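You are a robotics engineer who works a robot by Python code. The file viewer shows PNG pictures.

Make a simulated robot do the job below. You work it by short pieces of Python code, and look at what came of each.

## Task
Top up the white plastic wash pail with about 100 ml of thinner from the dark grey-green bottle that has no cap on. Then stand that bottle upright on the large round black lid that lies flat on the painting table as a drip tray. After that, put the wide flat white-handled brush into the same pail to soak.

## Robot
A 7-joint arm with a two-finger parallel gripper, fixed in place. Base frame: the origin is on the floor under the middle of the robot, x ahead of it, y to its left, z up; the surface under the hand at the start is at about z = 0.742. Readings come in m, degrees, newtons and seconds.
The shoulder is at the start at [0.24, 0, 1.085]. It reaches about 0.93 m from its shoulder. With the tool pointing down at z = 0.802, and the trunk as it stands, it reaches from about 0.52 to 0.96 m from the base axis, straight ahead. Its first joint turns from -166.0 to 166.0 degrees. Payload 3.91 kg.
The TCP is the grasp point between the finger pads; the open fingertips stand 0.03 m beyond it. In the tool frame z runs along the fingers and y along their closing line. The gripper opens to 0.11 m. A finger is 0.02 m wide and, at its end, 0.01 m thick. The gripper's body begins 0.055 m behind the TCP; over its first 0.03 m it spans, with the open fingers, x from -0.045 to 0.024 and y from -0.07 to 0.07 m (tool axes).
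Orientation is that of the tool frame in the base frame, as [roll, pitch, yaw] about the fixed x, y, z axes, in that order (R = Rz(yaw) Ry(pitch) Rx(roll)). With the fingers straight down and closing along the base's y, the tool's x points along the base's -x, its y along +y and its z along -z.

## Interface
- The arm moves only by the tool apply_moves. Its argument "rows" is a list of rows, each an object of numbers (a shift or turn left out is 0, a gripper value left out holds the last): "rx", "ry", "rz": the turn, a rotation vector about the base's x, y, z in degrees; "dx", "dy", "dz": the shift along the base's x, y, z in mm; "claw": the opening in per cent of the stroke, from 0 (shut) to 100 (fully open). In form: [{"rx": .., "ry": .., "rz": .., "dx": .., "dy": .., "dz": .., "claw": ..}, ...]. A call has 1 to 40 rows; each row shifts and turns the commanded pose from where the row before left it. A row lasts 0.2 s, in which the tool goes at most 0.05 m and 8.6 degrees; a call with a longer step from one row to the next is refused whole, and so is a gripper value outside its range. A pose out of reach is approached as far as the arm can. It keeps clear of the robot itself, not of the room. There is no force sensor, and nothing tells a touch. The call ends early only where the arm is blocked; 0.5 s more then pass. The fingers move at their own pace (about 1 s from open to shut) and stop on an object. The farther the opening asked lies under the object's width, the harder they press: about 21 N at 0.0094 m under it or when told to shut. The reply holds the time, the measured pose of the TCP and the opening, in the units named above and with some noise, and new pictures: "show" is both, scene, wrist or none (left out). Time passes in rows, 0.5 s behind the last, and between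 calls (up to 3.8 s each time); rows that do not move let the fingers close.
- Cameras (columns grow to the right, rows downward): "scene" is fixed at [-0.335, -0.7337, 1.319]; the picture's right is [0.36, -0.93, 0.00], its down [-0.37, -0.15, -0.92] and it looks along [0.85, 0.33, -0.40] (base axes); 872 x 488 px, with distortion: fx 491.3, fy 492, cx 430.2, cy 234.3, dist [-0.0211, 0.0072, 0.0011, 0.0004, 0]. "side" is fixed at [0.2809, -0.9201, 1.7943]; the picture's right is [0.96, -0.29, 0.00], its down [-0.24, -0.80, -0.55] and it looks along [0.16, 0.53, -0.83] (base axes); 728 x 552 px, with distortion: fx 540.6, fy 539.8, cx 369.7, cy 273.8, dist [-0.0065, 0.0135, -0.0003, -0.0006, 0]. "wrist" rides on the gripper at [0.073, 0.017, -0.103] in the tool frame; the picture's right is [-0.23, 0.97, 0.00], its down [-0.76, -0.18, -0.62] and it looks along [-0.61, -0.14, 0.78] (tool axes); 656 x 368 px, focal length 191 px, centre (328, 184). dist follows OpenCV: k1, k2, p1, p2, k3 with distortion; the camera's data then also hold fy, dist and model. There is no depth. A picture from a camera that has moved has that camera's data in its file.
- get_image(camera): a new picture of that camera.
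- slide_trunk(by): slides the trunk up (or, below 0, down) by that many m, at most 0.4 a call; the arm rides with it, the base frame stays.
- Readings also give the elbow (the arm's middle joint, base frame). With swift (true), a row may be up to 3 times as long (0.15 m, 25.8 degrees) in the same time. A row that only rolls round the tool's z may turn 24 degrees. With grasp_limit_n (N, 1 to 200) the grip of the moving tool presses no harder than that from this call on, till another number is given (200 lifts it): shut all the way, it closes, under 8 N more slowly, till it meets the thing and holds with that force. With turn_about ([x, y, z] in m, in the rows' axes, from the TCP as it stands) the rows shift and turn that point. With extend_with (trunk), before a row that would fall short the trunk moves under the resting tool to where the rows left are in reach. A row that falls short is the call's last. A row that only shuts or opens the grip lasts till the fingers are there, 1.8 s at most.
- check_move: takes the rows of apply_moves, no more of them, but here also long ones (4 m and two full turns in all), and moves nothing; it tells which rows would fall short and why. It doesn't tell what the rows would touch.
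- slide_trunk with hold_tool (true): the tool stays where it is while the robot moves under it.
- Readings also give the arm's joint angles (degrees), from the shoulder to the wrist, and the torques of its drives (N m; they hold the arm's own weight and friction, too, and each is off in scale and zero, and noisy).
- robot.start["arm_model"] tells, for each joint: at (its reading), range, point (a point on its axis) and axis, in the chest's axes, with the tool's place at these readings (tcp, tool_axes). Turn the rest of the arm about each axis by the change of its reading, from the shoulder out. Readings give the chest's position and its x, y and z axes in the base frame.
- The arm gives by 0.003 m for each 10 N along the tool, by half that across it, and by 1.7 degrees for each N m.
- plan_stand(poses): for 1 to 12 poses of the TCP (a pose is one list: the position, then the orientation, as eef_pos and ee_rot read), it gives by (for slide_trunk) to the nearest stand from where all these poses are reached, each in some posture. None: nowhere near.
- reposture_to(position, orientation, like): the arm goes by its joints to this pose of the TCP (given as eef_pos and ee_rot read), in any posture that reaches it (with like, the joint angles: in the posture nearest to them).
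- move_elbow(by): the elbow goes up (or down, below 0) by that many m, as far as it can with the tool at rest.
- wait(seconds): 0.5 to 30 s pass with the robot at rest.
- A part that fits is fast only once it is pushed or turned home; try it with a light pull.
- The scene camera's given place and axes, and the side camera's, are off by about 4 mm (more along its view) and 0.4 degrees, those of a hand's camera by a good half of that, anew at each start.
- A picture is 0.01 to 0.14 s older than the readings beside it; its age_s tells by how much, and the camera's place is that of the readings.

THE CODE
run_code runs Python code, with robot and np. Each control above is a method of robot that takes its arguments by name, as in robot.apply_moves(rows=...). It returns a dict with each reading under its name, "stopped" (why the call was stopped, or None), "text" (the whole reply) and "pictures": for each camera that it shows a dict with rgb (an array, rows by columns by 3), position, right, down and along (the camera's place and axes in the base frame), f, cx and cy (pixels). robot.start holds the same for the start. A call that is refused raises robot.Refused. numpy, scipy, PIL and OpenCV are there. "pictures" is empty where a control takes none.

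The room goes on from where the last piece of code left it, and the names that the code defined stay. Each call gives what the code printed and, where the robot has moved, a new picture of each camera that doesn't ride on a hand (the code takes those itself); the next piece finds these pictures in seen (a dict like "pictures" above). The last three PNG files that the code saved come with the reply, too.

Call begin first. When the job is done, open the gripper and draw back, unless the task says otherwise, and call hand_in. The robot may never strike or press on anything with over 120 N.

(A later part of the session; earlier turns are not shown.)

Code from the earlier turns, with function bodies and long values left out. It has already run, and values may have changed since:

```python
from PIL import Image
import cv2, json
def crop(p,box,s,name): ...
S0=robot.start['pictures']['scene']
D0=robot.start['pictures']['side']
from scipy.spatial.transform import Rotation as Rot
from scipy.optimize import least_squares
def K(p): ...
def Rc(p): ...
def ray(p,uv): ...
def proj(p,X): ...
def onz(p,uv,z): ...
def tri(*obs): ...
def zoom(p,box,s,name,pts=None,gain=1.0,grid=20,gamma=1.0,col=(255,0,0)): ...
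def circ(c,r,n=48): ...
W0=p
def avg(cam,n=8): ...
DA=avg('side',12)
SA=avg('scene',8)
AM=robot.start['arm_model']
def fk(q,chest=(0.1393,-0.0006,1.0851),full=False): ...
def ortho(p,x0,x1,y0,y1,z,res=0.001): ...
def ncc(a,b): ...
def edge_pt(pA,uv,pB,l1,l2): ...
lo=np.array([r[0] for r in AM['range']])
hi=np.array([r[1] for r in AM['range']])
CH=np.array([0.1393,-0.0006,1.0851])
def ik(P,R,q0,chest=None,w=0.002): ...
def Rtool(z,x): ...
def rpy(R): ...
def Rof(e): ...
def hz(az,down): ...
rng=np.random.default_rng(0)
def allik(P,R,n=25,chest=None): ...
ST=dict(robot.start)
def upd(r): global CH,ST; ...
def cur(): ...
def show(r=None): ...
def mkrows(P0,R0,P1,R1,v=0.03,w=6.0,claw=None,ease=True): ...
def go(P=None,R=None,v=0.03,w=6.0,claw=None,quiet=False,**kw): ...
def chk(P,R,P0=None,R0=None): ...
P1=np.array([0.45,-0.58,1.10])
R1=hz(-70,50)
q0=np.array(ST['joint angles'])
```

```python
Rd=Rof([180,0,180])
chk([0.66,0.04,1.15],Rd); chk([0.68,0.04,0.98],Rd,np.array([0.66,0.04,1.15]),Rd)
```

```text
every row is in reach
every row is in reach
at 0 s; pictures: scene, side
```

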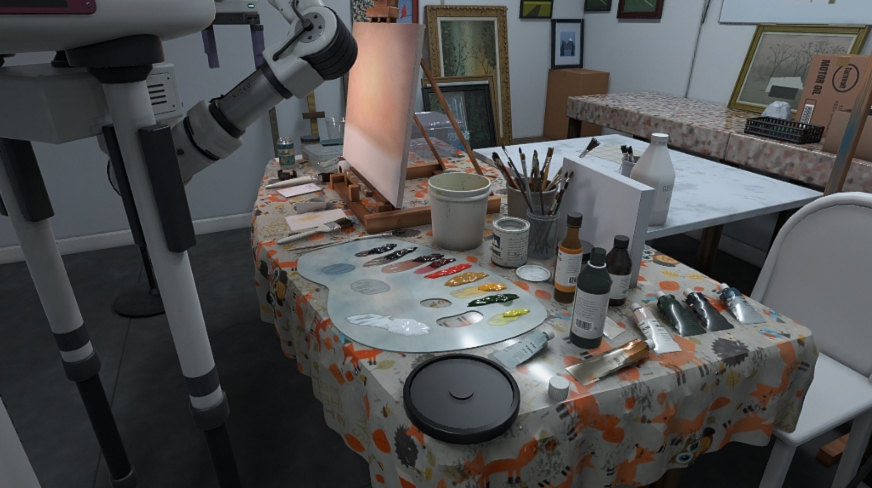

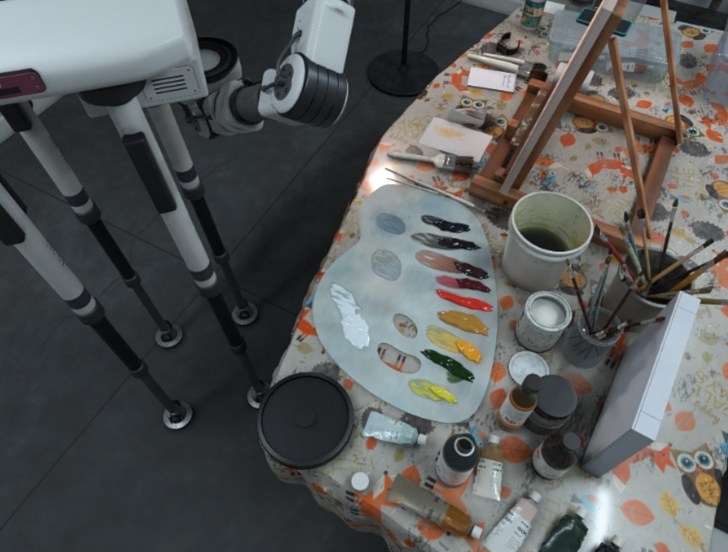

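```python
go([0.66,0.04,1.15],Rd); go([0.72,0.08,0.95],Rd)
W1=avg('wrist',3)
zoom(W1,(0,0,656,300),2,'a.png',grid=50)
go([0.74,0.0,0.88],Rd)
W2=avg('wrist',3)
zoom(W2,(0,0,656,300),2,'b.png',grid=50)
```

```text
t 2.5 pos [0.6627, 0.0404, 1.1499] rot [179.9, -0.1, -179.8] w 0.1099 stop None
  q [52.1, 111.8, -65.2, 103.2, -61.8, 107.2, -119.7] tau [0.21, 9.92, 9.37, -3.47, 0.03, -0.04, -0.15] elb [0.4669, -0.241, 1.2306] chest [0.1394, 0.0002, 1.0856]
  err mm [ 2.7  0.4 -0.1] deg [0.1 0.1 0.2]
t 5.1 pos [0.7169, 0.0788, 0.9513] rot [179.9, -0.1, -179.8] w 0.1099 stop None
  q [44.3, 98.0, -85.6, 106.2, -81.1, 91.9, -117.7] tau [0.35, 11.89, 11.42, -1.65, 0.08, -0.02, -0.17] elb [0.5182, -0.2237, 1.1362] chest [0.1395, 0.0002, 1.0855]
  err mm [-3.1 -1.2  1.3] deg [0.1 0.1 0.2]
t 6.9 pos [0.7407, -0.0, 0.8772] rot [-179.6, 0.2, 179.5] w 0.1099 stop None
  q [51.6, 92.8, -92.5, 103.6, -88.2, 87.1, -127.6] tau [0.15, 12.62, 11.56, -1.02, 0.09, 0.02, -0.17] elb [0.4885, -0.2611, 1.1024] chest [0.1395, 0.0002, 1.0855]
  err mm [ 0.7 -0.  -2.8] deg [-0.4 -0.2 -0.5]
at 7 s; pictures: scene, side, a.png, b.png
```

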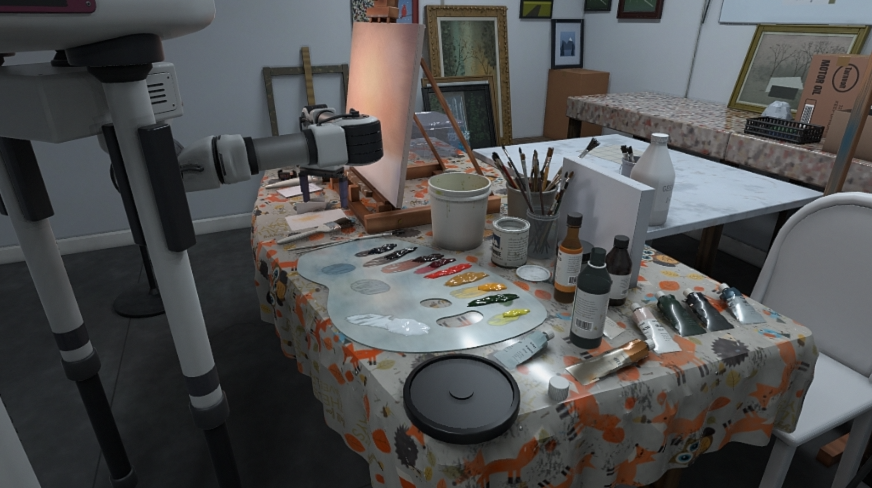

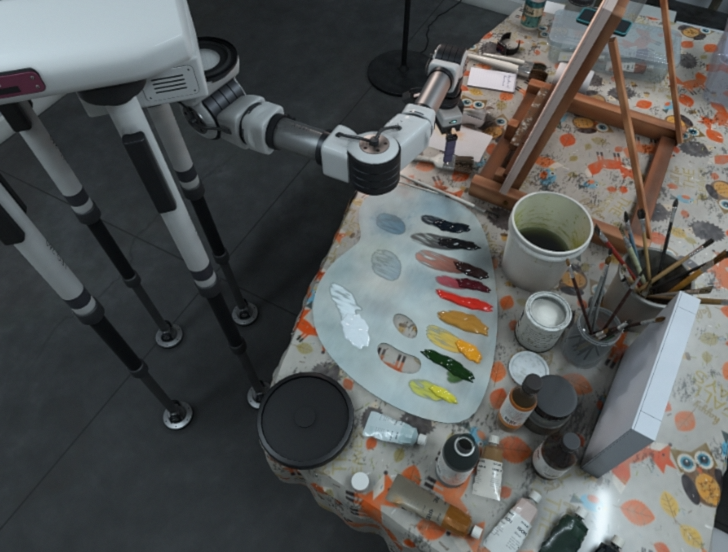

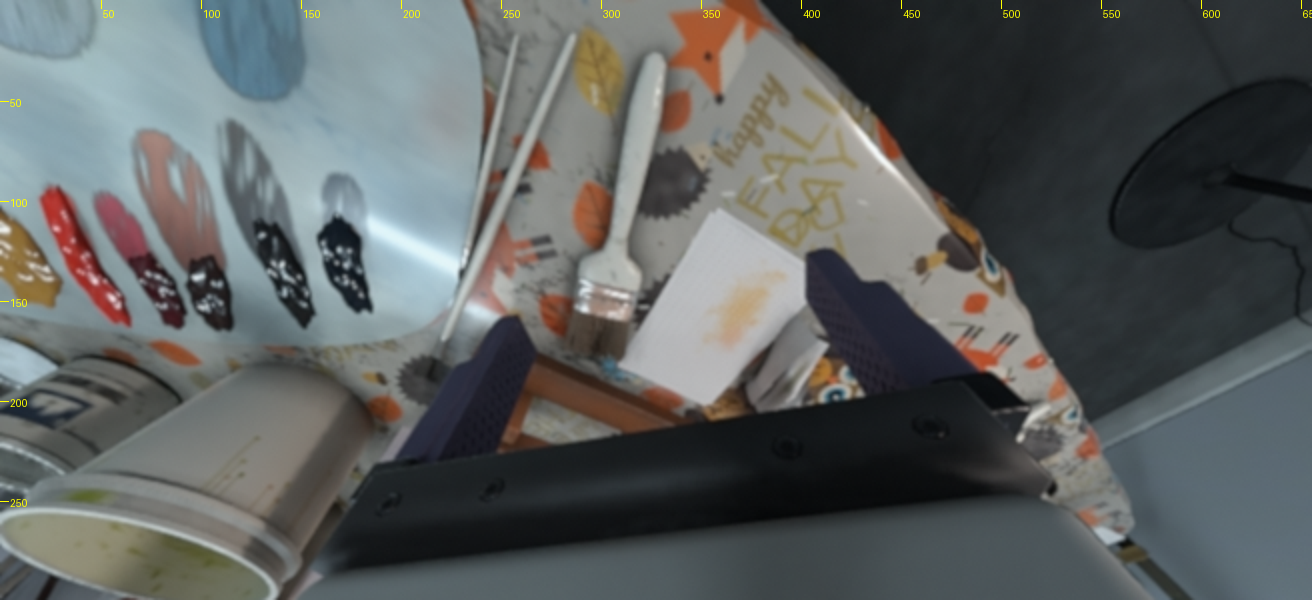

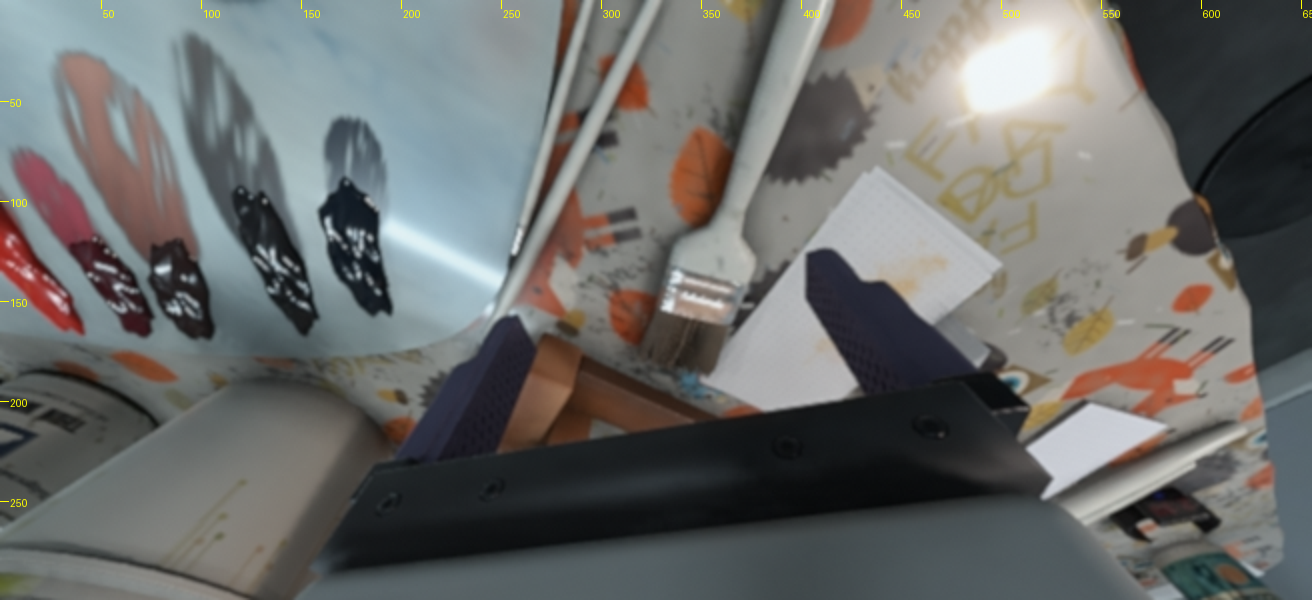

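```python
upd(robot.wait(seconds=0.5));show()
W2=avg('wrist',2)
for box in[(0.67,0.78,0.07,0.16),(0.66,0.78,-0.06,0.02),(0.6,0.75,-0.25,-0.1)]:
    zs=np.arange(0.73,0.77,0.001)
    for a,b,n in[(W1,W2,'12'),(W0,W2,'02'),(W0,W1,'01'),(DA,W2,'D2')]:
        sc=[ncc(ortho(a,*box,z),ortho(b,*box,z)) for z in zs]
        print(box,n,zs[np.argmax(sc)].round(3),round(max(sc),2))
ims=[ortho(a,0.6,0.9,-0.1,0.2,0.75,0.0007) for a in(W1,W2,DA)]
Image.fromarray(np.hstack(ims)).save('a.png')
zoom(DA,(450,20,580,100),8,'b.png')
```

```text
t 7.4 pos [0.7407, 0.0002, 0.8774] rot [-179.6, 0.2, 179.5] w 0.1099 stop None
  q [51.6, 92.8, -92.5, 103.6, -88.2, 87.1, -127.5] tau [0.14, 12.73, 11.34, -0.95, 0.12, 0.04, -0.14] elb [0.4885, -0.2611, 1.1024] chest [0.1395, 0.0002, 1.0855]
(0.67, 0.78, 0.07, 0.16) 12 0.749 0.58
(0.67, 0.78, 0.07, 0.16) 02 0.741 0.59
(0.67, 0.78, 0.07, 0.16) 01 0.747 0.87
(0.67, 0.78, 0.07, 0.16) D2 0.756 0.36
(0.66, 0.78, -0.06, 0.02) 12 0.753 0.93
(0.66, 0.78, -0.06, 0.02) 02 0.748 0.81
(0.66, 0.78, -0.06, 0.02) 01 0.751 0.85
(0.66, 0.78, -0.06, 0.02) D2 0.755 0.66
(0.6, 0.75, -0.25, -0.1) 12 0.748 0.8
(0.6, 0.75, -0.25, -0.1) 02 0.751 0.65
(0.6, 0.75, -0.25, -0.1) 01 0.751 0.75
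(0.6, 0.75, -0.25, -0.1) D2 0.753 0.71
at 7 s; pictures: scene, side, a.png, b.png
```

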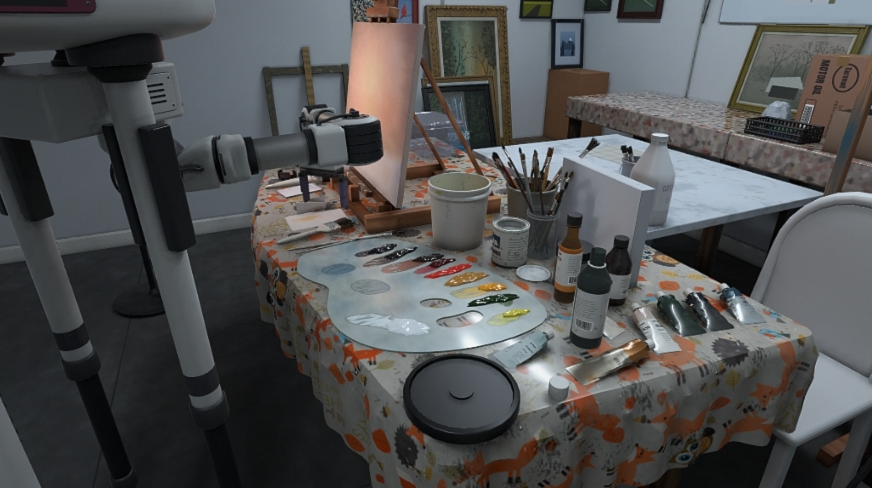

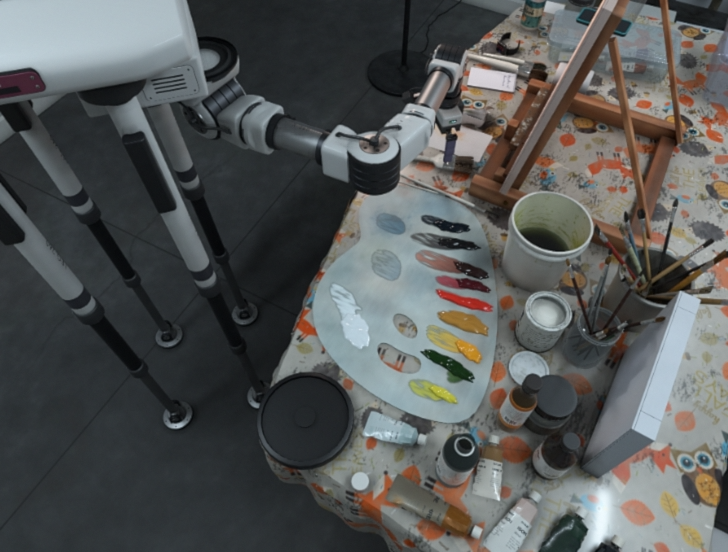

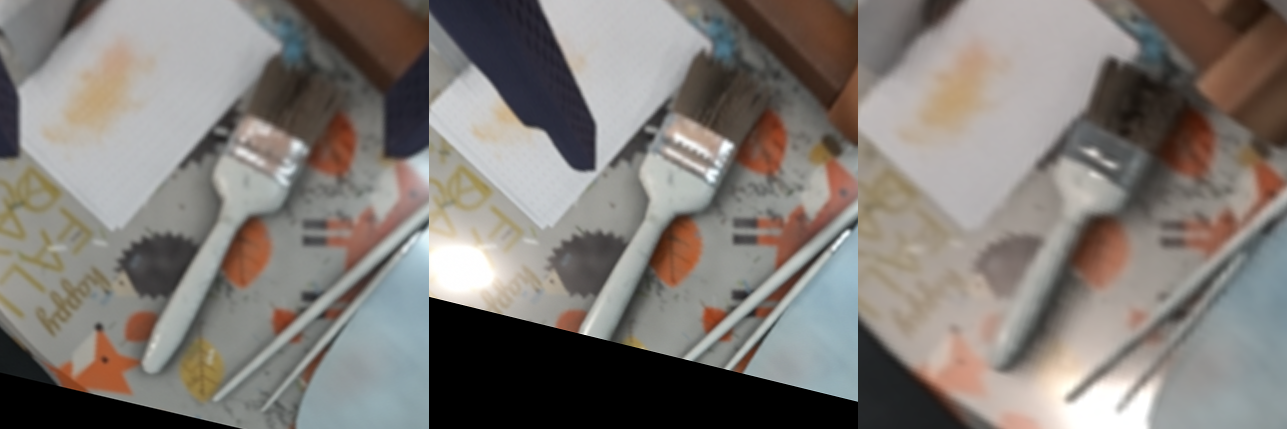

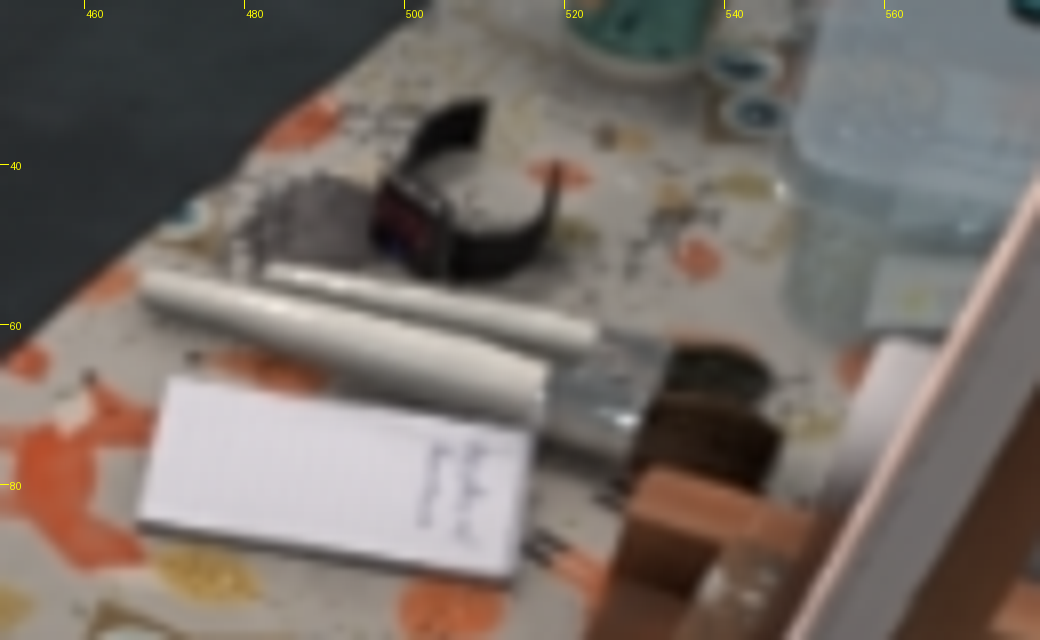

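```python
ZT=0.750
from matplotlib.path import Path as MP
```

```text
Traceback (most recent call last):
  File "code11", line 3, in <module>
    from matplotlib.path import Path as MP
ModuleNotFoundError: No module named 'matplotlib'
at 7 s; pictures: none, as the robot has not moved
```

```python
ZT=0.750
tabpoly=np.array([[0.18,-0.58],[0.47,-0.12],[0.58,0.10],[0.80,0.36],[1.3,0.8],[1.9,0.2],[0.8,-1.2],[0.3,-0.75]],np.float32)
def seg(a,b,n): return np.linspace(a,b,n)
def cyl(c,r,z0,z1): return np.vstack([circ([c[0],c[1],z],r,20) for z in np.arange(z1,z0,-0.02)])
PAIL=np.array([0.8435,-0.358])
OB={'pail':cyl(PAIL,0.085,ZT,0.925),
 'canvas':np.vstack([seg(np.array([0.83,-0.18,0.83])+s*np.array([0.68,0.73,0]),np.array([0.883,-0.224,1.31])+s*np.array([0.68,0.73,0]),25) for s in np.arange(0,0.5,0.03)]),
 'easelbase':np.vstack([seg([0.80,-0.08,0.80],[1.15,0.27,0.80],25),seg([0.80,-0.1,0.80],[1.05,-0.37,0.80],25)]),
 'brushes':np.vstack([seg([0.84,-0.58,0.85],t,10) for t in([0.775,-0.496,1.012],[0.842,-0.516,1.019])]+[seg([0.97,-0.52,0.88],t,10) for t in([0.869,-0.439,1.003],[0.928,-0.443,1.014])]),
 'can':cyl([0.777,-0.512],0.05,ZT,0.857),'orange':np.vstack([cyl([0.637,-0.670],0.033,ZT,0.89),cyl([0.637,-0.670],0.018,0.89,0.956)]),
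 'brown':cyl([0.674,-0.7665],0.035,ZT,0.903),
 'wcanvas':np.vstack([seg([0.73,-0.805,z],[0.95,-0.61,z],15) for z in np.arange(0.99,0.75,-0.03)])}
def clear_pts(P,r,obs=None):
    best=(9,None)
    for k,o in (obs or OB).items():
        d=(np.linalg.norm(P[:,None]-o[None],axis=2)-r[:,None]).min()
        if d<best[0]:best=(d,k)
    for p,rr in zip(P,r):
        h=max(0,-cv2.pointPolygonTest(tabpoly,(float(p[0]),float(p[1])),True));d=np.hypot(h,max(0,p[2]-ZT-0.015))-rr
        if d<best[0]:best=(d,'table')
    return round(best[0],3),best[1]
def armpts(q,chest=None):
    p,R,pts=fk(q,CH if chest is None else chest,full=True)
    P=[seg(pts[1],pts[3],6),seg(pts[3],pts[5],7),seg(pts[5],p-0.11*R[:,2],3)];r=[np.full(6,.075),np.full(7,.06),np.full(3,.055)]
    g=np.array([[-0.01,y,-0.075] for y in(-0.05,0,0.05)]+[[0.073,0.017,-0.11]]+[[0,y,z] for y in(-0.06,0.06) for z in(-0.02,0.02)])
    P.append(p+g@R.T);r.append(np.array([.035]*3+[.03]+[.013]*4))
    return np.vstack(P),np.concatenate(r)
def jpath(qa,qb,chest=None,n=9):
    for s in np.linspace(0,1,n):
        q=np.array(qa)+(np.array(qb)-np.array(qa))*s;p,r,pts=fk(q,CH if chest is None else chest,full=True);print('   ',p.round(2),r[:,2].round(2),'elb',pts[3].round(2),'wr',pts[5].round(2),clear_pts(*armpts(q,chest)))
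CHU=CH+[0,0,0.08]
Rz=lambda a:Rot.from_euler('z',a,degrees=True).as_matrix()
for nm,P,R,seed in[('look',[0.45,-0.58,1.08],hz(-70,45),[20,80,90,95,-40,-50,120]),('grasp',[0.495,-0.728,0.84],hz(-70,12),[29,64,88,79,13,-38,98]),('place',[0.263,-0.554,0.86],hz(-105,12),[10,60,110,115,0,-38,90]),('prepour',[0.72,-0.40,1.0],hz(-65,12),[-10,86,110,109,0,-40,80]),('pour',[0.72,-0.40,1.0],hz(-65,12)@Rz(-90),[-10,86,110,109,0,-40,0])]:
    q,e=ik(np.array(P),R,np.array(seed,float),CHU);print(nm,q.round(0),round(e,3),fk(q,CHU,full=True)[2][3],clear_pts(*armpts(q,CHU)))
qa,e=ik(np.array([0.64,-0.05,1.12]),Rd,np.array(ST['joint angles']),CHU);print(qa,e)
qm=np.array([25,40,0,115,0,-20,0.])
ql,e=ik(np.array([0.45,-0.58,1.10]),hz(-70,45),np.array([20,80,90,95,-40,-50,120.]),CHU)
jpath(qa,ql,CHU);print();jpath(qa,qm,CHU);jpath(qm,ql,CHU)
```

```text
look [ 16.  93.  83. 109. -57. -70. 120.] 0.0 [ 0.5763 -0.1299  1.187 ] (np.float64(0.166), 'orange')
grasp [ 33.  56.  87.  68.  26. -32.  90.] 0.001 [ 0.4722 -0.1902  0.9645] (np.float64(0.043), 'table')
place [  8.  58. 114. 114.  24. -27. 101.] 0.0 [ 0.5288 -0.0746  0.9617] (np.float64(0.063), 'table')
prepour [-26.  86. 106. 110.  11. -21.  84.] 0.0 [0.5764 0.1273 1.1317] (np.float64(0.054), 'pail')
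pour [-27.  84. 104. 110.   6. -20.   0.] 0.0 [0.5739 0.13   1.1188] (np.float64(0.034), 'pail')
[  68.0289  101.99    -71.8985  117.4676  -70.7647  100.0114 -126.945 ] 0.0003230680254318168
    [ 0.64 -0.05  1.12] [-0. -0. -1.] elb [ 0.4  -0.31  1.25] wr [ 0.64 -0.05  1.32] (np.float64(0.211), 'canvas')
    [0.67 0.08 1.27] [ 0.38  0.5  -0.78] elb [ 0.43 -0.29  1.26] wr [ 0.59 -0.02  1.43] (np.float64(0.294), 'canvas')
    [0.6  0.15 1.47] [ 0.41  0.88 -0.22] elb [ 0.46 -0.27  1.26] wr [ 0.51 -0.03  1.52] (np.float64(0.348), 'canvas')
    [0.45 0.11 1.65] [0.1  0.91 0.4 ] elb [ 0.48 -0.26  1.26] wr [ 0.43 -0.08  1.57] (np.float64(0.323), 'canvas')
    [ 0.3  -0.05  1.74] [-0.34  0.51  0.79] elb [ 0.5  -0.24  1.25] wr [ 0.37 -0.15  1.58] (np.float64(0.301), 'canvas')
    [ 0.2  -0.28  1.7 ] [-0.62 -0.15  0.77] elb [ 0.52 -0.22  1.24] wr [ 0.32 -0.25  1.55] (np.float64(0.279), 'canvas')
    [ 0.2  -0.49  1.55] [-0.57 -0.74  0.36] elb [ 0.54 -0.19  1.23] wr [ 0.32 -0.34  1.47] (np.float64(0.259), 'canvas')
    [ 0.3  -0.61  1.32] [-0.21 -0.95 -0.23] elb [ 0.56 -0.16  1.21] wr [ 0.35 -0.41  1.37] (np.float64(0.241), 'canvas')
    [ 0.45 -0.58  1.1 ] [ 0.24 -0.66 -0.71] elb [ 0.58 -0.13  1.2 ] wr [ 0.4  -0.44  1.24] (np.float64(0.179), 'orange')

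    [ 0.64 -0.05  1.12] [-0. -0. -1.] elb [ 0.4  -0.31  1.25] wr [ 0.64 -0.05  1.32] (np.float64(0.211), 'canvas')
    [0.65 0.06 1.17] [ 0.07  0.48 -0.88] elb [ 0.43 -0.3   1.21] wr [ 0.63 -0.04  1.35] (np.float64(0.255), 'canvas')
    [0.63 0.13 1.26] [ 0.03  0.84 -0.54] elb [ 0.46 -0.29  1.16] wr [ 0.62 -0.04  1.37] (np.float64(0.261), 'canvas')
    [0.61 0.15 1.37] [-0.04  1.   -0.07] elb [ 0.48 -0.27  1.12] wr [ 0.62 -0.06  1.38] (np.float64(0.258), 'canvas')
    [0.6  0.11 1.46] [-0.08  0.91  0.41] elb [ 0.5  -0.24  1.08] wr [ 0.62 -0.08  1.38] (np.float64(0.235), 'table')
    [0.62 0.02 1.52] [-0.02  0.64  0.77] elb [ 0.5  -0.21  1.03] wr [ 0.62 -0.11  1.36] (np.float64(0.192), 'table')
    [ 0.66 -0.08  1.52] [0.14 0.27 0.95] elb [ 0.5  -0.18  0.99] wr [ 0.63 -0.14  1.33] (np.float64(0.149), 'table')
    [ 0.72 -0.18  1.47] [ 0.38 -0.07  0.92] elb [ 0.49 -0.14  0.95] wr [ 0.64 -0.16  1.28] (np.float64(0.109), 'table')
    [ 0.77 -0.25  1.37] [ 0.64 -0.3   0.71] elb [ 0.47 -0.11  0.91] wr [ 0.64 -0.19  1.22] (np.float64(0.072), 'table')
    [ 0.77 -0.25  1.37] [ 0.64 -0.3   0.71] elb [ 0.47 -0.11  0.91] wr [ 0.64 -0.19  1.22] (np.float64(0.072), 'table')
    [ 0.72 -0.34  1.41] [ 0.54 -0.49  0.68] elb [ 0.5  -0.12  0.94] wr [ 0.61 -0.24  1.27] (np.float64(0.104), 'table')
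    [ 0.65 -0.42  1.43] [ 0.41 -0.68  0.61] elb [ 0.52 -0.13  0.98] wr [ 0.57 -0.28  1.3 ] (np.float64(0.138), 'table')
    [ 0.58 -0.49  1.42] [ 0.26 -0.84  0.48] elb [ 0.54 -0.14  1.01] wr [ 0.53 -0.32  1.32] (np.float64(0.174), 'table')
    [ 0.51 -0.55  1.39] [ 0.14 -0.95  0.28] elb [ 0.55 -0.14  1.05] wr [ 0.48 -0.36  1.33] (np.float64(0.21), 'table')
    [ 0.46 -0.59  1.33] [ 0.07 -1.    0.03] elb [ 0.56 -0.14  1.09] wr [ 0.45 -0.39  1.33] (np.float64(0.225), 'canvas')
    [ 0.43 -0.61  1.26] [ 0.06 -0.97 -0.24] elb [ 0.57 -0.14  1.12] wr [ 0.42 -0.41  1.31] (np.float64(0.222), 'canvas')
    [ 0.43 -0.61  1.18] [ 0.12 -0.86 -0.5 ] elb [ 0.57 -0.14  1.16] wr [ 0.4  -0.43  1.28] (np.float64(0.224), 'canvas')
    [ 0.45 -0.58  1.1 ] [ 0.24 -0.66 -0.71] elb [ 0.58 -0.13  1.2 ] wr [ 0.4  -0.44  1.24] (np.float64(0.179), 'orange')
at 7 s; pictures: none, as the robot has not moved
```

```python
def repo(q,chest=None):
    p,R=fk(q,CH)
    r=upd(robot.reposture_to(position=[float(x) for x in p],orientation=[float(x) for x in rpy(R)],like=[float(x) for x in q]));show();return r
go([0.64,-0.05,1.04],Rd)
upd(robot.slide_trunk(by=0.078));show()
qa=np.array(ST['joint angles']);qm=np.array([25,45,0,115,0,-35,0.])
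jpath(qa,qm,n=4)
for s in(1/3,2/3,1): repo(qa+(qm-qa)*s)
```

```text
t 9.8 pos [0.6413, -0.0511, 1.0433] rot [179.9, 0.4, 180.0] w 0.1099 stop None
  q [68.6, 103.4, -72.3, 117.5, -70.0, 98.5, -127.5] tau [0.01, 10.29, 9.77, -3.14, 0.15, 0.11, -0.17] elb [0.3973, -0.3139, 1.1795] chest [0.1395, 0.0002, 1.0855]
  err mm [ 1.3 -1.1  3.3] deg [ 0.1 -0.4  0. ]
t 11.3 pos [0.6411, -0.0498, 1.1202] rot [179.9, 0.3, -180.0] w 0.1099 stop None
  q [68.7, 103.7, -72.6, 117.5, -69.9, 98.2, -127.6] tau [-0.04, 10.35, 10.49, -3.17, 0.19, 0.09, -0.2] elb [0.4005, -0.3096, 1.2578] chest [0.1403, 0.0002, 1.1633]
    [ 0.64 -0.05  1.12] [ 0.01  0.   -1.  ] elb [ 0.4  -0.31  1.26] wr [ 0.64 -0.05  1.32] (np.float64(0.21), 'canvas')
    [0.62 0.16 1.35] [ 0.03  0.98 -0.17] elb [ 0.47 -0.28  1.15] wr [ 0.62 -0.04  1.39] (np.float64(0.267), 'canvas')
    [ 0.64 -0.02  1.55] [0.1  0.43 0.9 ] elb [ 0.51 -0.2   1.04] wr [ 0.61 -0.11  1.37] (np.float64(0.198), 'table')
    [ 0.79 -0.25  1.38] [ 0.74 -0.35  0.57] elb [ 0.49 -0.12  0.93] wr [ 0.64 -0.18  1.26] (np.float64(0.085), 'canvas')
t 13.4 pos [0.62, 0.1595, 1.3504] rot [101.4, -26.2, 173.3] w 0.1099 stop None
  q [69.0, 106.5, -63.9, 116.7, -7.7, 41.3, -117.1] tau [0.02, 8.39, 10.0, -4.2, 0.64, -0.43, -0.16] elb [0.3963, -0.3073, 1.2842] chest [0.1403, -0.0001, 1.1647]
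Traceback (most recent call last):
  File "code13", line 9, in <module>
    for s in(1/3,2/3,1): repo(qa+(qm-qa)*s)
                         ~~~~^^^^^^^^^^^^^^
  File "code13", line 4, in repo
    r=upd(robot.reposture_to(position=[float(x) for x in p],orientation=[float(x) for x in rpy(R)],like=[float(x) for x in q]));show();return r
          ~~~~~~~~~~~~~~~~~~^^^^^^^^^^^^^^^^^^^^^^^^^^^^^^^^^^^^^^^^^^^^^^^^^^^^^^^^^^^^^^^^^^^^^^^^^^^^^^^^^^^^^^^^^^^^^^^^^^
Refused: it found no way there; nothing moved
at 13 s; pictures: scene, side
```

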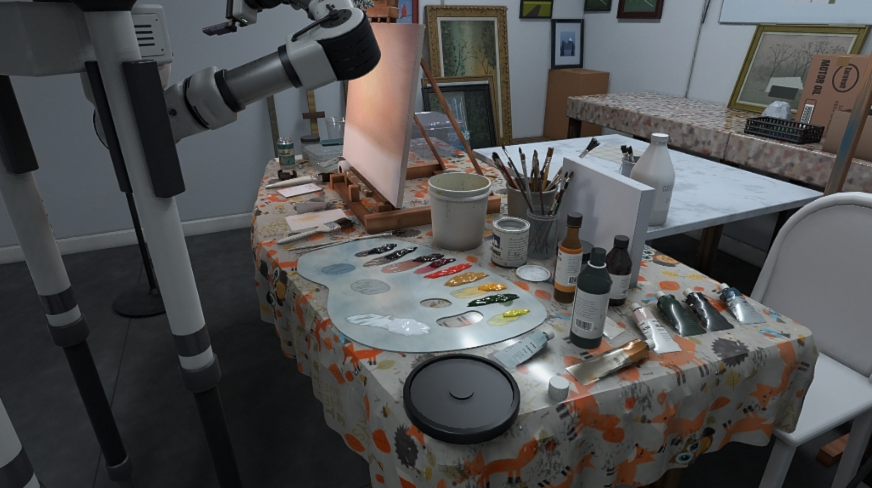

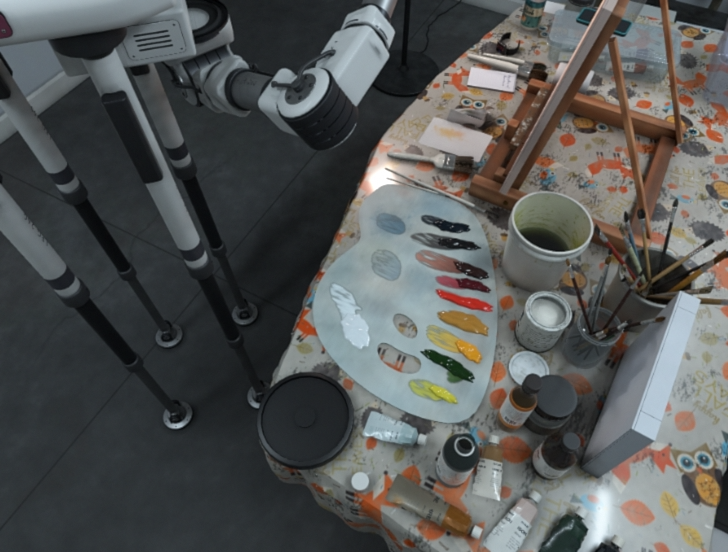

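```python
r=upd(robot.move_elbow(by=-0.2));show();print(r['text'])
```

```text
t 15.1 pos [0.6201, 0.1596, 1.3505] rot [101.2, -26.0, 173.3] w 0.1099 stop None
  q [51.8, 86.5, -45.0, 113.5, -46.8, 55.7, -82.5] tau [0.57, 10.62, 8.43, -1.9, 0.5, -0.86, -0.19] elb [0.4813, -0.2677, 1.1359] chest [0.1399, -0.0009, 1.1342]
time: 15.1
eef_pos: [0.6201, 0.1596, 1.3505]
ee_rot: [101.2, -26.0, 173.3]
width: 0.1099
joint angles: [51.8, 86.5, -45.0, 113.5, -46.8, 55.7, -82.5]
joint torques: [0.57, 10.62, 8.43, -1.9, 0.5, -0.86, -0.19]
elbow: [0.4813, -0.2677, 1.1359]
trunk travel left (down, up): [-0.678, 0.004]
chest position: [0.1399, -0.0009, 1.1342]
chest axes: [[1.0, 0.0, -0.0003], [0.0, 1.0, 0.0], [0.0003, 0.0, 1.0]]
at 15 s; pictures: scene, side
```

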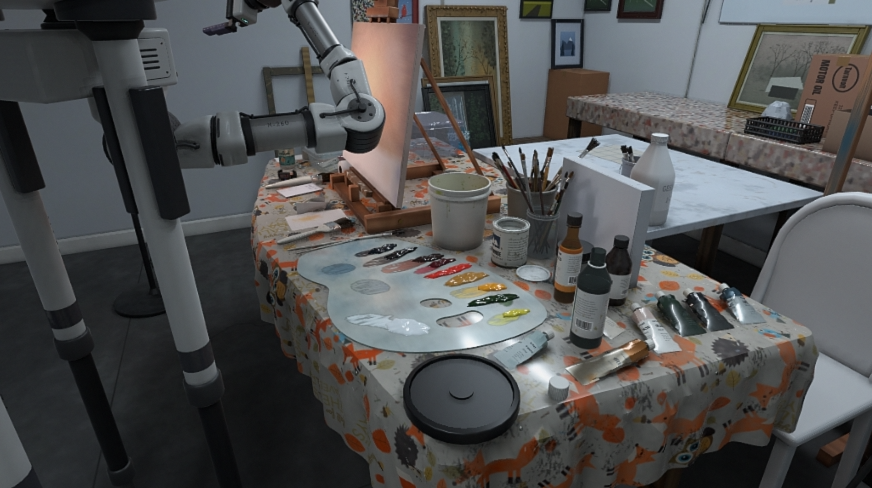

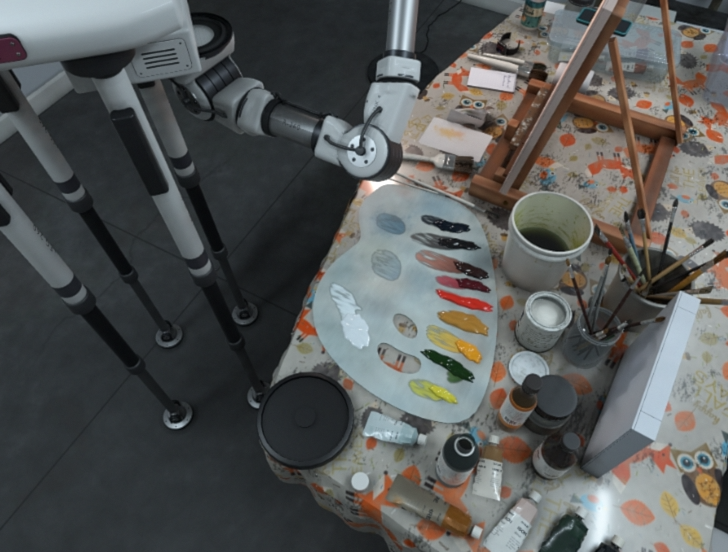

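```python
qa=np.array(ST['joint angles']);qm=np.array([45,65,-15,115,-20,-35,0.])
jpath(qa,qm,n=6)
for s in(0.5,1):
    try: repo(qa+(qm-qa)*s)
    except robot.Refused as e: print('ref',e)
```

```text
[0.62 0.16 1.35] [ 0.03  0.98 -0.17] elb [ 0.48 -0.27  1.14] wr [ 0.61 -0.04  1.39] (np.float64(0.266), 'canvas')
    [0.62 0.13 1.45] [0.05 0.96 0.27] elb [ 0.49 -0.26  1.11] wr [ 0.61 -0.07  1.39] (np.float64(0.264), 'canvas')
    [0.62 0.06 1.53] [0.1  0.76 0.64] elb [ 0.49 -0.26  1.09] wr [ 0.6  -0.1   1.39] (np.float64(0.248), 'table')
    [ 0.63 -0.04  1.57] [0.18 0.42 0.89] elb [ 0.49 -0.25  1.06] wr [ 0.59 -0.13  1.39] (np.float64(0.223), 'table')
    [ 0.64 -0.16  1.57] [0.3  0.03 0.95] elb [ 0.49 -0.24  1.04] wr [ 0.58 -0.16  1.38] (np.float64(0.198), 'table')
    [ 0.66 -0.26  1.53] [ 0.43 -0.34  0.84] elb [ 0.49 -0.24  1.01] wr [ 0.57 -0.19  1.36] (np.float64(0.173), 'table')
ref it found no way there; nothing moved
t 18.6 pos [0.6603, -0.2644, 1.5343] rot [-15.0, 30.2, -67.0] w 0.1099 stop None
  q [88.8, 101.0, -60.4, 114.9, -30.1, -62.9, 68.5] tau [-0.38, 10.93, 10.01, -3.01, -0.39, 0.06, -0.19] elb [0.2771, -0.3482, 1.2178] chest [0.1404, -0.0006, 1.135]
at 19 s; pictures: scene, side
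```

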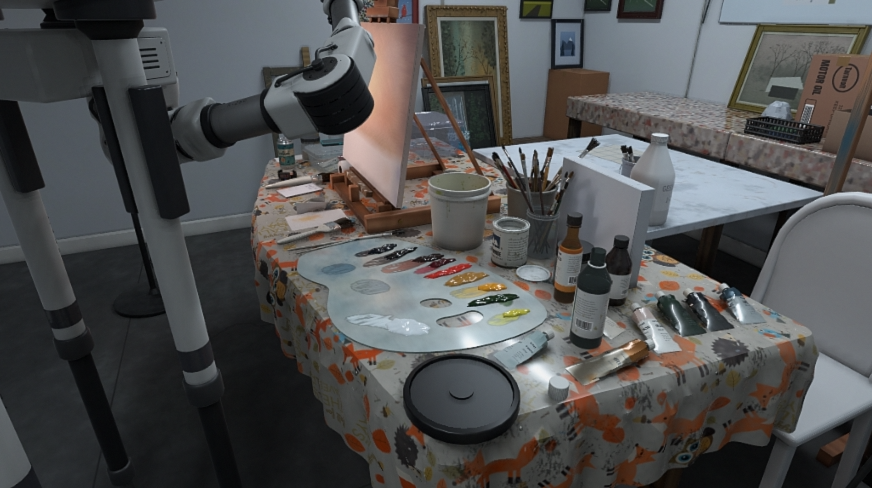

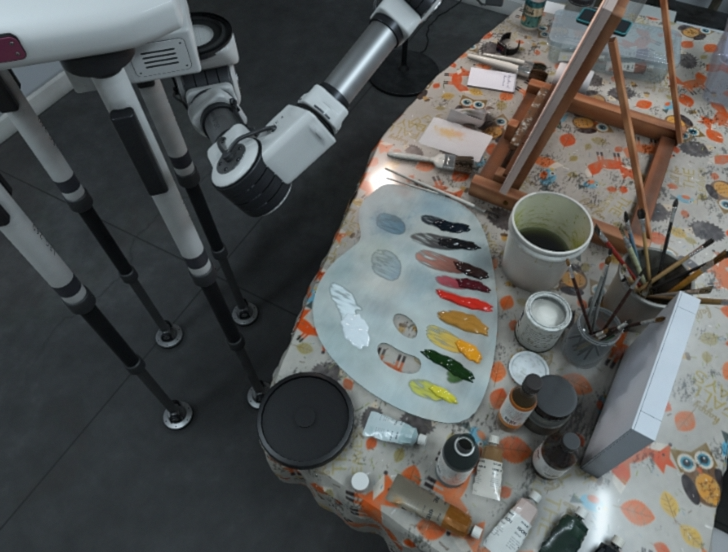

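```python
qa=np.array(ST['joint angles'])
P=np.array([0.55,-0.52,1.30]);R=hz(-60,0)
qt,e=ik(P,R,np.array([0,90,80,105,-30,-50,120.]));print(qt,e)
jpath(qa,qt,n=6)
try: repo(qt)
except robot.Refused as e: print('ref',e)
```

```text
[  0.5263  94.808   66.6494 117.7963 -25.1894 -63.3439 110.3202] 0.0002882482332442105
    [ 0.66 -0.26  1.53] [ 0.43 -0.34  0.84] elb [ 0.28 -0.35  1.22] wr [ 0.57 -0.19  1.36] (np.float64(0.224), 'canvas')
    [ 0.54 -0.17  1.67] [ 0.18 -0.31  0.93] elb [ 0.37 -0.33  1.22] wr [ 0.5  -0.1   1.48] (np.float64(0.354), 'canvas')
    [ 0.39 -0.2   1.71] [-0.01 -0.48  0.88] elb [ 0.45 -0.28  1.22] wr [ 0.4  -0.11  1.53] (np.float64(0.347), 'canvas')
    [ 0.33 -0.34  1.66] [-0.01 -0.73  0.68] elb [ 0.52 -0.21  1.21] wr [ 0.33 -0.19  1.52] (np.float64(0.275), 'canvas')
    [ 0.39 -0.48  1.51] [ 0.2  -0.91  0.37] elb [ 0.57 -0.13  1.2 ] wr [ 0.35 -0.29  1.44] (np.float64(0.233), 'canvas')
    [ 0.55 -0.52  1.3 ] [ 0.5  -0.87 -0.  ] elb [ 0.6  -0.04  1.18] wr [ 0.45 -0.34  1.3 ] (np.float64(0.245), 'canvas')
t 23.6 pos [0.5508, -0.5201, 1.2989] rot [46.5, -89.9, 73.6] w 0.1099 stop None
  q [-7.6, 122.9, 81.9, 117.5, -25.7, -50.4, 79.0] tau [0.6, 9.0, -11.14, -5.25, 0.84, -0.11, -0.17] elb [0.5416, 0.0034, 1.3318] chest [0.1399, -0.0006, 1.1338]
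at 24 s; pictures: scene, side
```

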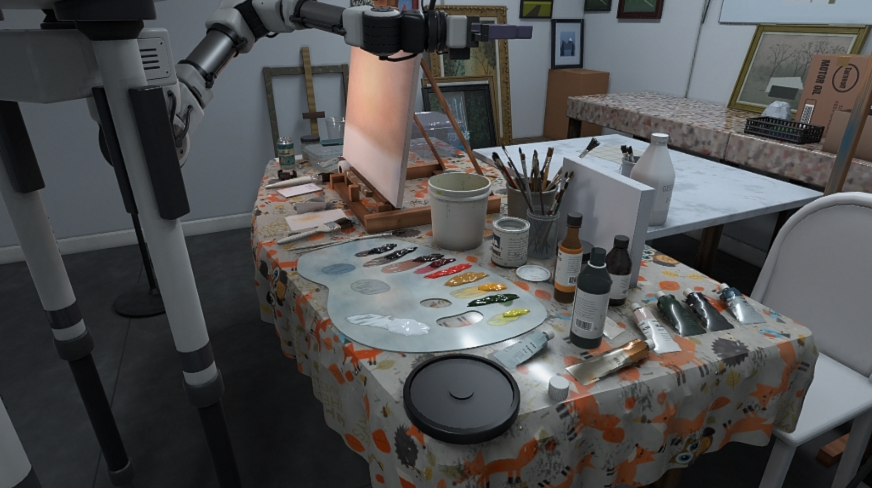

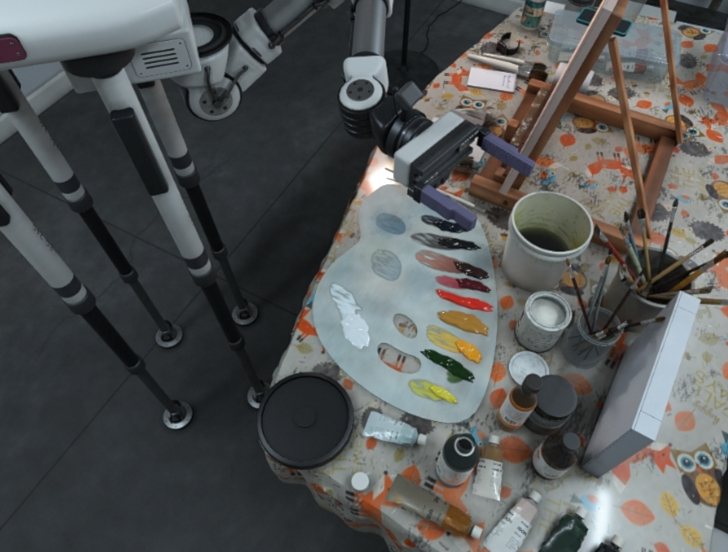

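```python
CMD=list(cur())
def go(P=None,R=None,v=0.03,w=6.0,claw=None,quiet=False,**kw):
    global CMD
    P0,R0=CMD;P=P0 if P is None else np.array(P,float);R=R0 if R is None else R
    rows=mkrows(P0,R0,P,R,v,w,claw)
    ok=True
    for i in range(0,len(rows),40):
        r=upd(robot.apply_moves(rows=rows[i:i+40],**kw))
        if r['stopped']: print('STOPPED',r['stopped']);ok=False;break
    p,Rr=cur()
    CMD=[P.copy(),R.copy()] if ok else [p,Rr]
    if not quiet: show();print('  err mm',((p-P)*1e3).round(1),'deg',Rot.from_matrix(Rr@R.T).as_rotvec(degrees=True).round(1))
    if not ok: raise RuntimeError('stopped')
    return r
def sim(wps,n=6,verbose=True):
    q=np.array(ST['joint angles']);P0,R0=CMD;rows=[]
    for P,R in wps:
        P=np.array(P,float);rv=Rot.from_matrix(R@R0.T).as_rotvec();worst=(9,)
        for s in np.linspace(0,1,n+1)[1:]:
            q,e=ik(P0+(P-P0)*s,Rot.from_rotvec(rv*s).as_matrix()@R0,q);c=clear_pts(*armpts(q))
            if c[0]<worst[0]:worst=c
        print('sim',P,q.round(0),round(e,3),'elb',fk(q,CH,full=True)[2][3].round(2),worst)
        rows+=mkrows(P0,R0,P,R,0.1,15,ease=False);P0,R0=P,R
    print(robot.check_move(rows=rows[:40])['text'])
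wp=[([0.66,-0.42,1.16],hz(-45,35)),([0.75,-0.37,1.09],hz(-25,55))]
sim(wp)
```

```text
sim [ 0.66 -0.42  1.16] [-18. 124.  88. 114. -68. -50. 105.] 0.0 elb [0.54 0.06 1.34] (np.float64(0.171), 'brushes')
sim [ 0.75 -0.37  1.09] [-11. 119.  98.  97. -86. -63. 113.] 0.0 elb [0.56 0.03 1.31] (np.float64(0.086), 'brushes')
every row is in reach
at 24 s; pictures: scene, side
```

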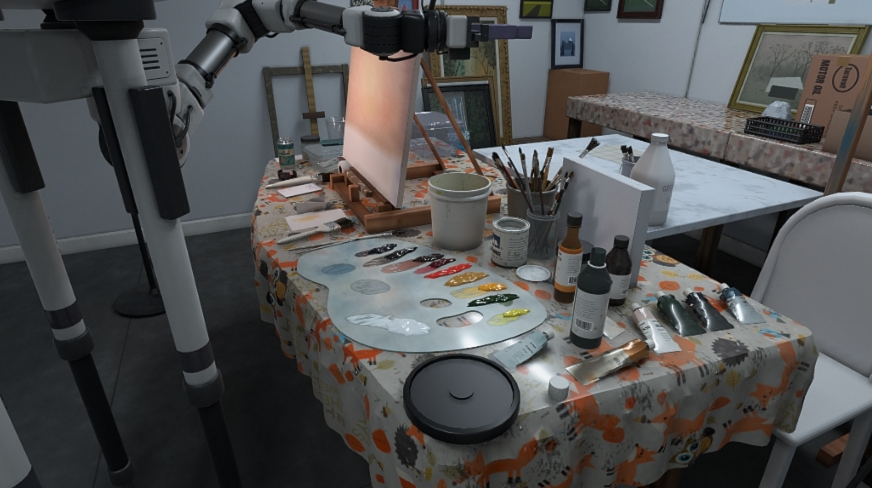

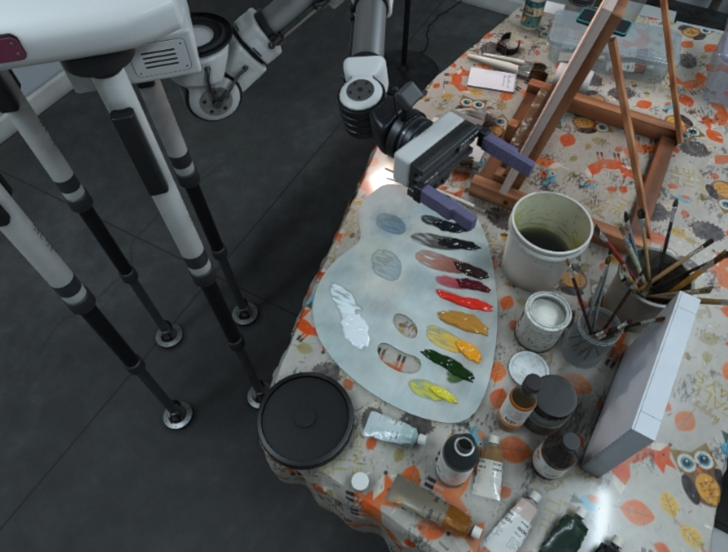

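```python
go(*wp[0]);W3=avg('wrist',2)
go(*wp[1]);W4=avg('wrist',4)
zoom(W3,(0,0,656,300),2,'a.png',grid=50)
zoom(W4,(0,0,656,300),2,'b.png',grid=50)
```

```text
t 26.1 pos [0.6605, -0.4195, 1.1597] rot [-180.0, -55.1, -45.1] w 0.1099 stop None
  q [-15.9, 108.4, 80.2, 115.0, -61.2, -62.9, 111.9] tau [0.32, 10.47, -12.65, -3.31, 0.86, 0.31, -0.16] elb [0.5747, 0.0605, 1.2581] chest [0.1397, 0.0, 1.1399]
  err mm [ 0.5  0.5 -0.3] deg [-0.1 -0.1 -0.1]
t 28.2 pos [0.7496, -0.3705, 1.0905] rot [180.0, -35.0, -25.2] w 0.1099 stop None
  q [-11.8, 106.1, 88.1, 97.7, -74.7, -73.5, 114.3] tau [-0.26, 12.31, -12.63, -2.42, 0.59, 0.21, -0.19] elb [0.5875, 0.0373, 1.2512] chest [0.1406, 0.0001, 1.149]
  err mm [-0.4 -0.5  0.5] deg [-0.   0.  -0.2]
at 28 s; pictures: scene, side, a.png, b.png
```

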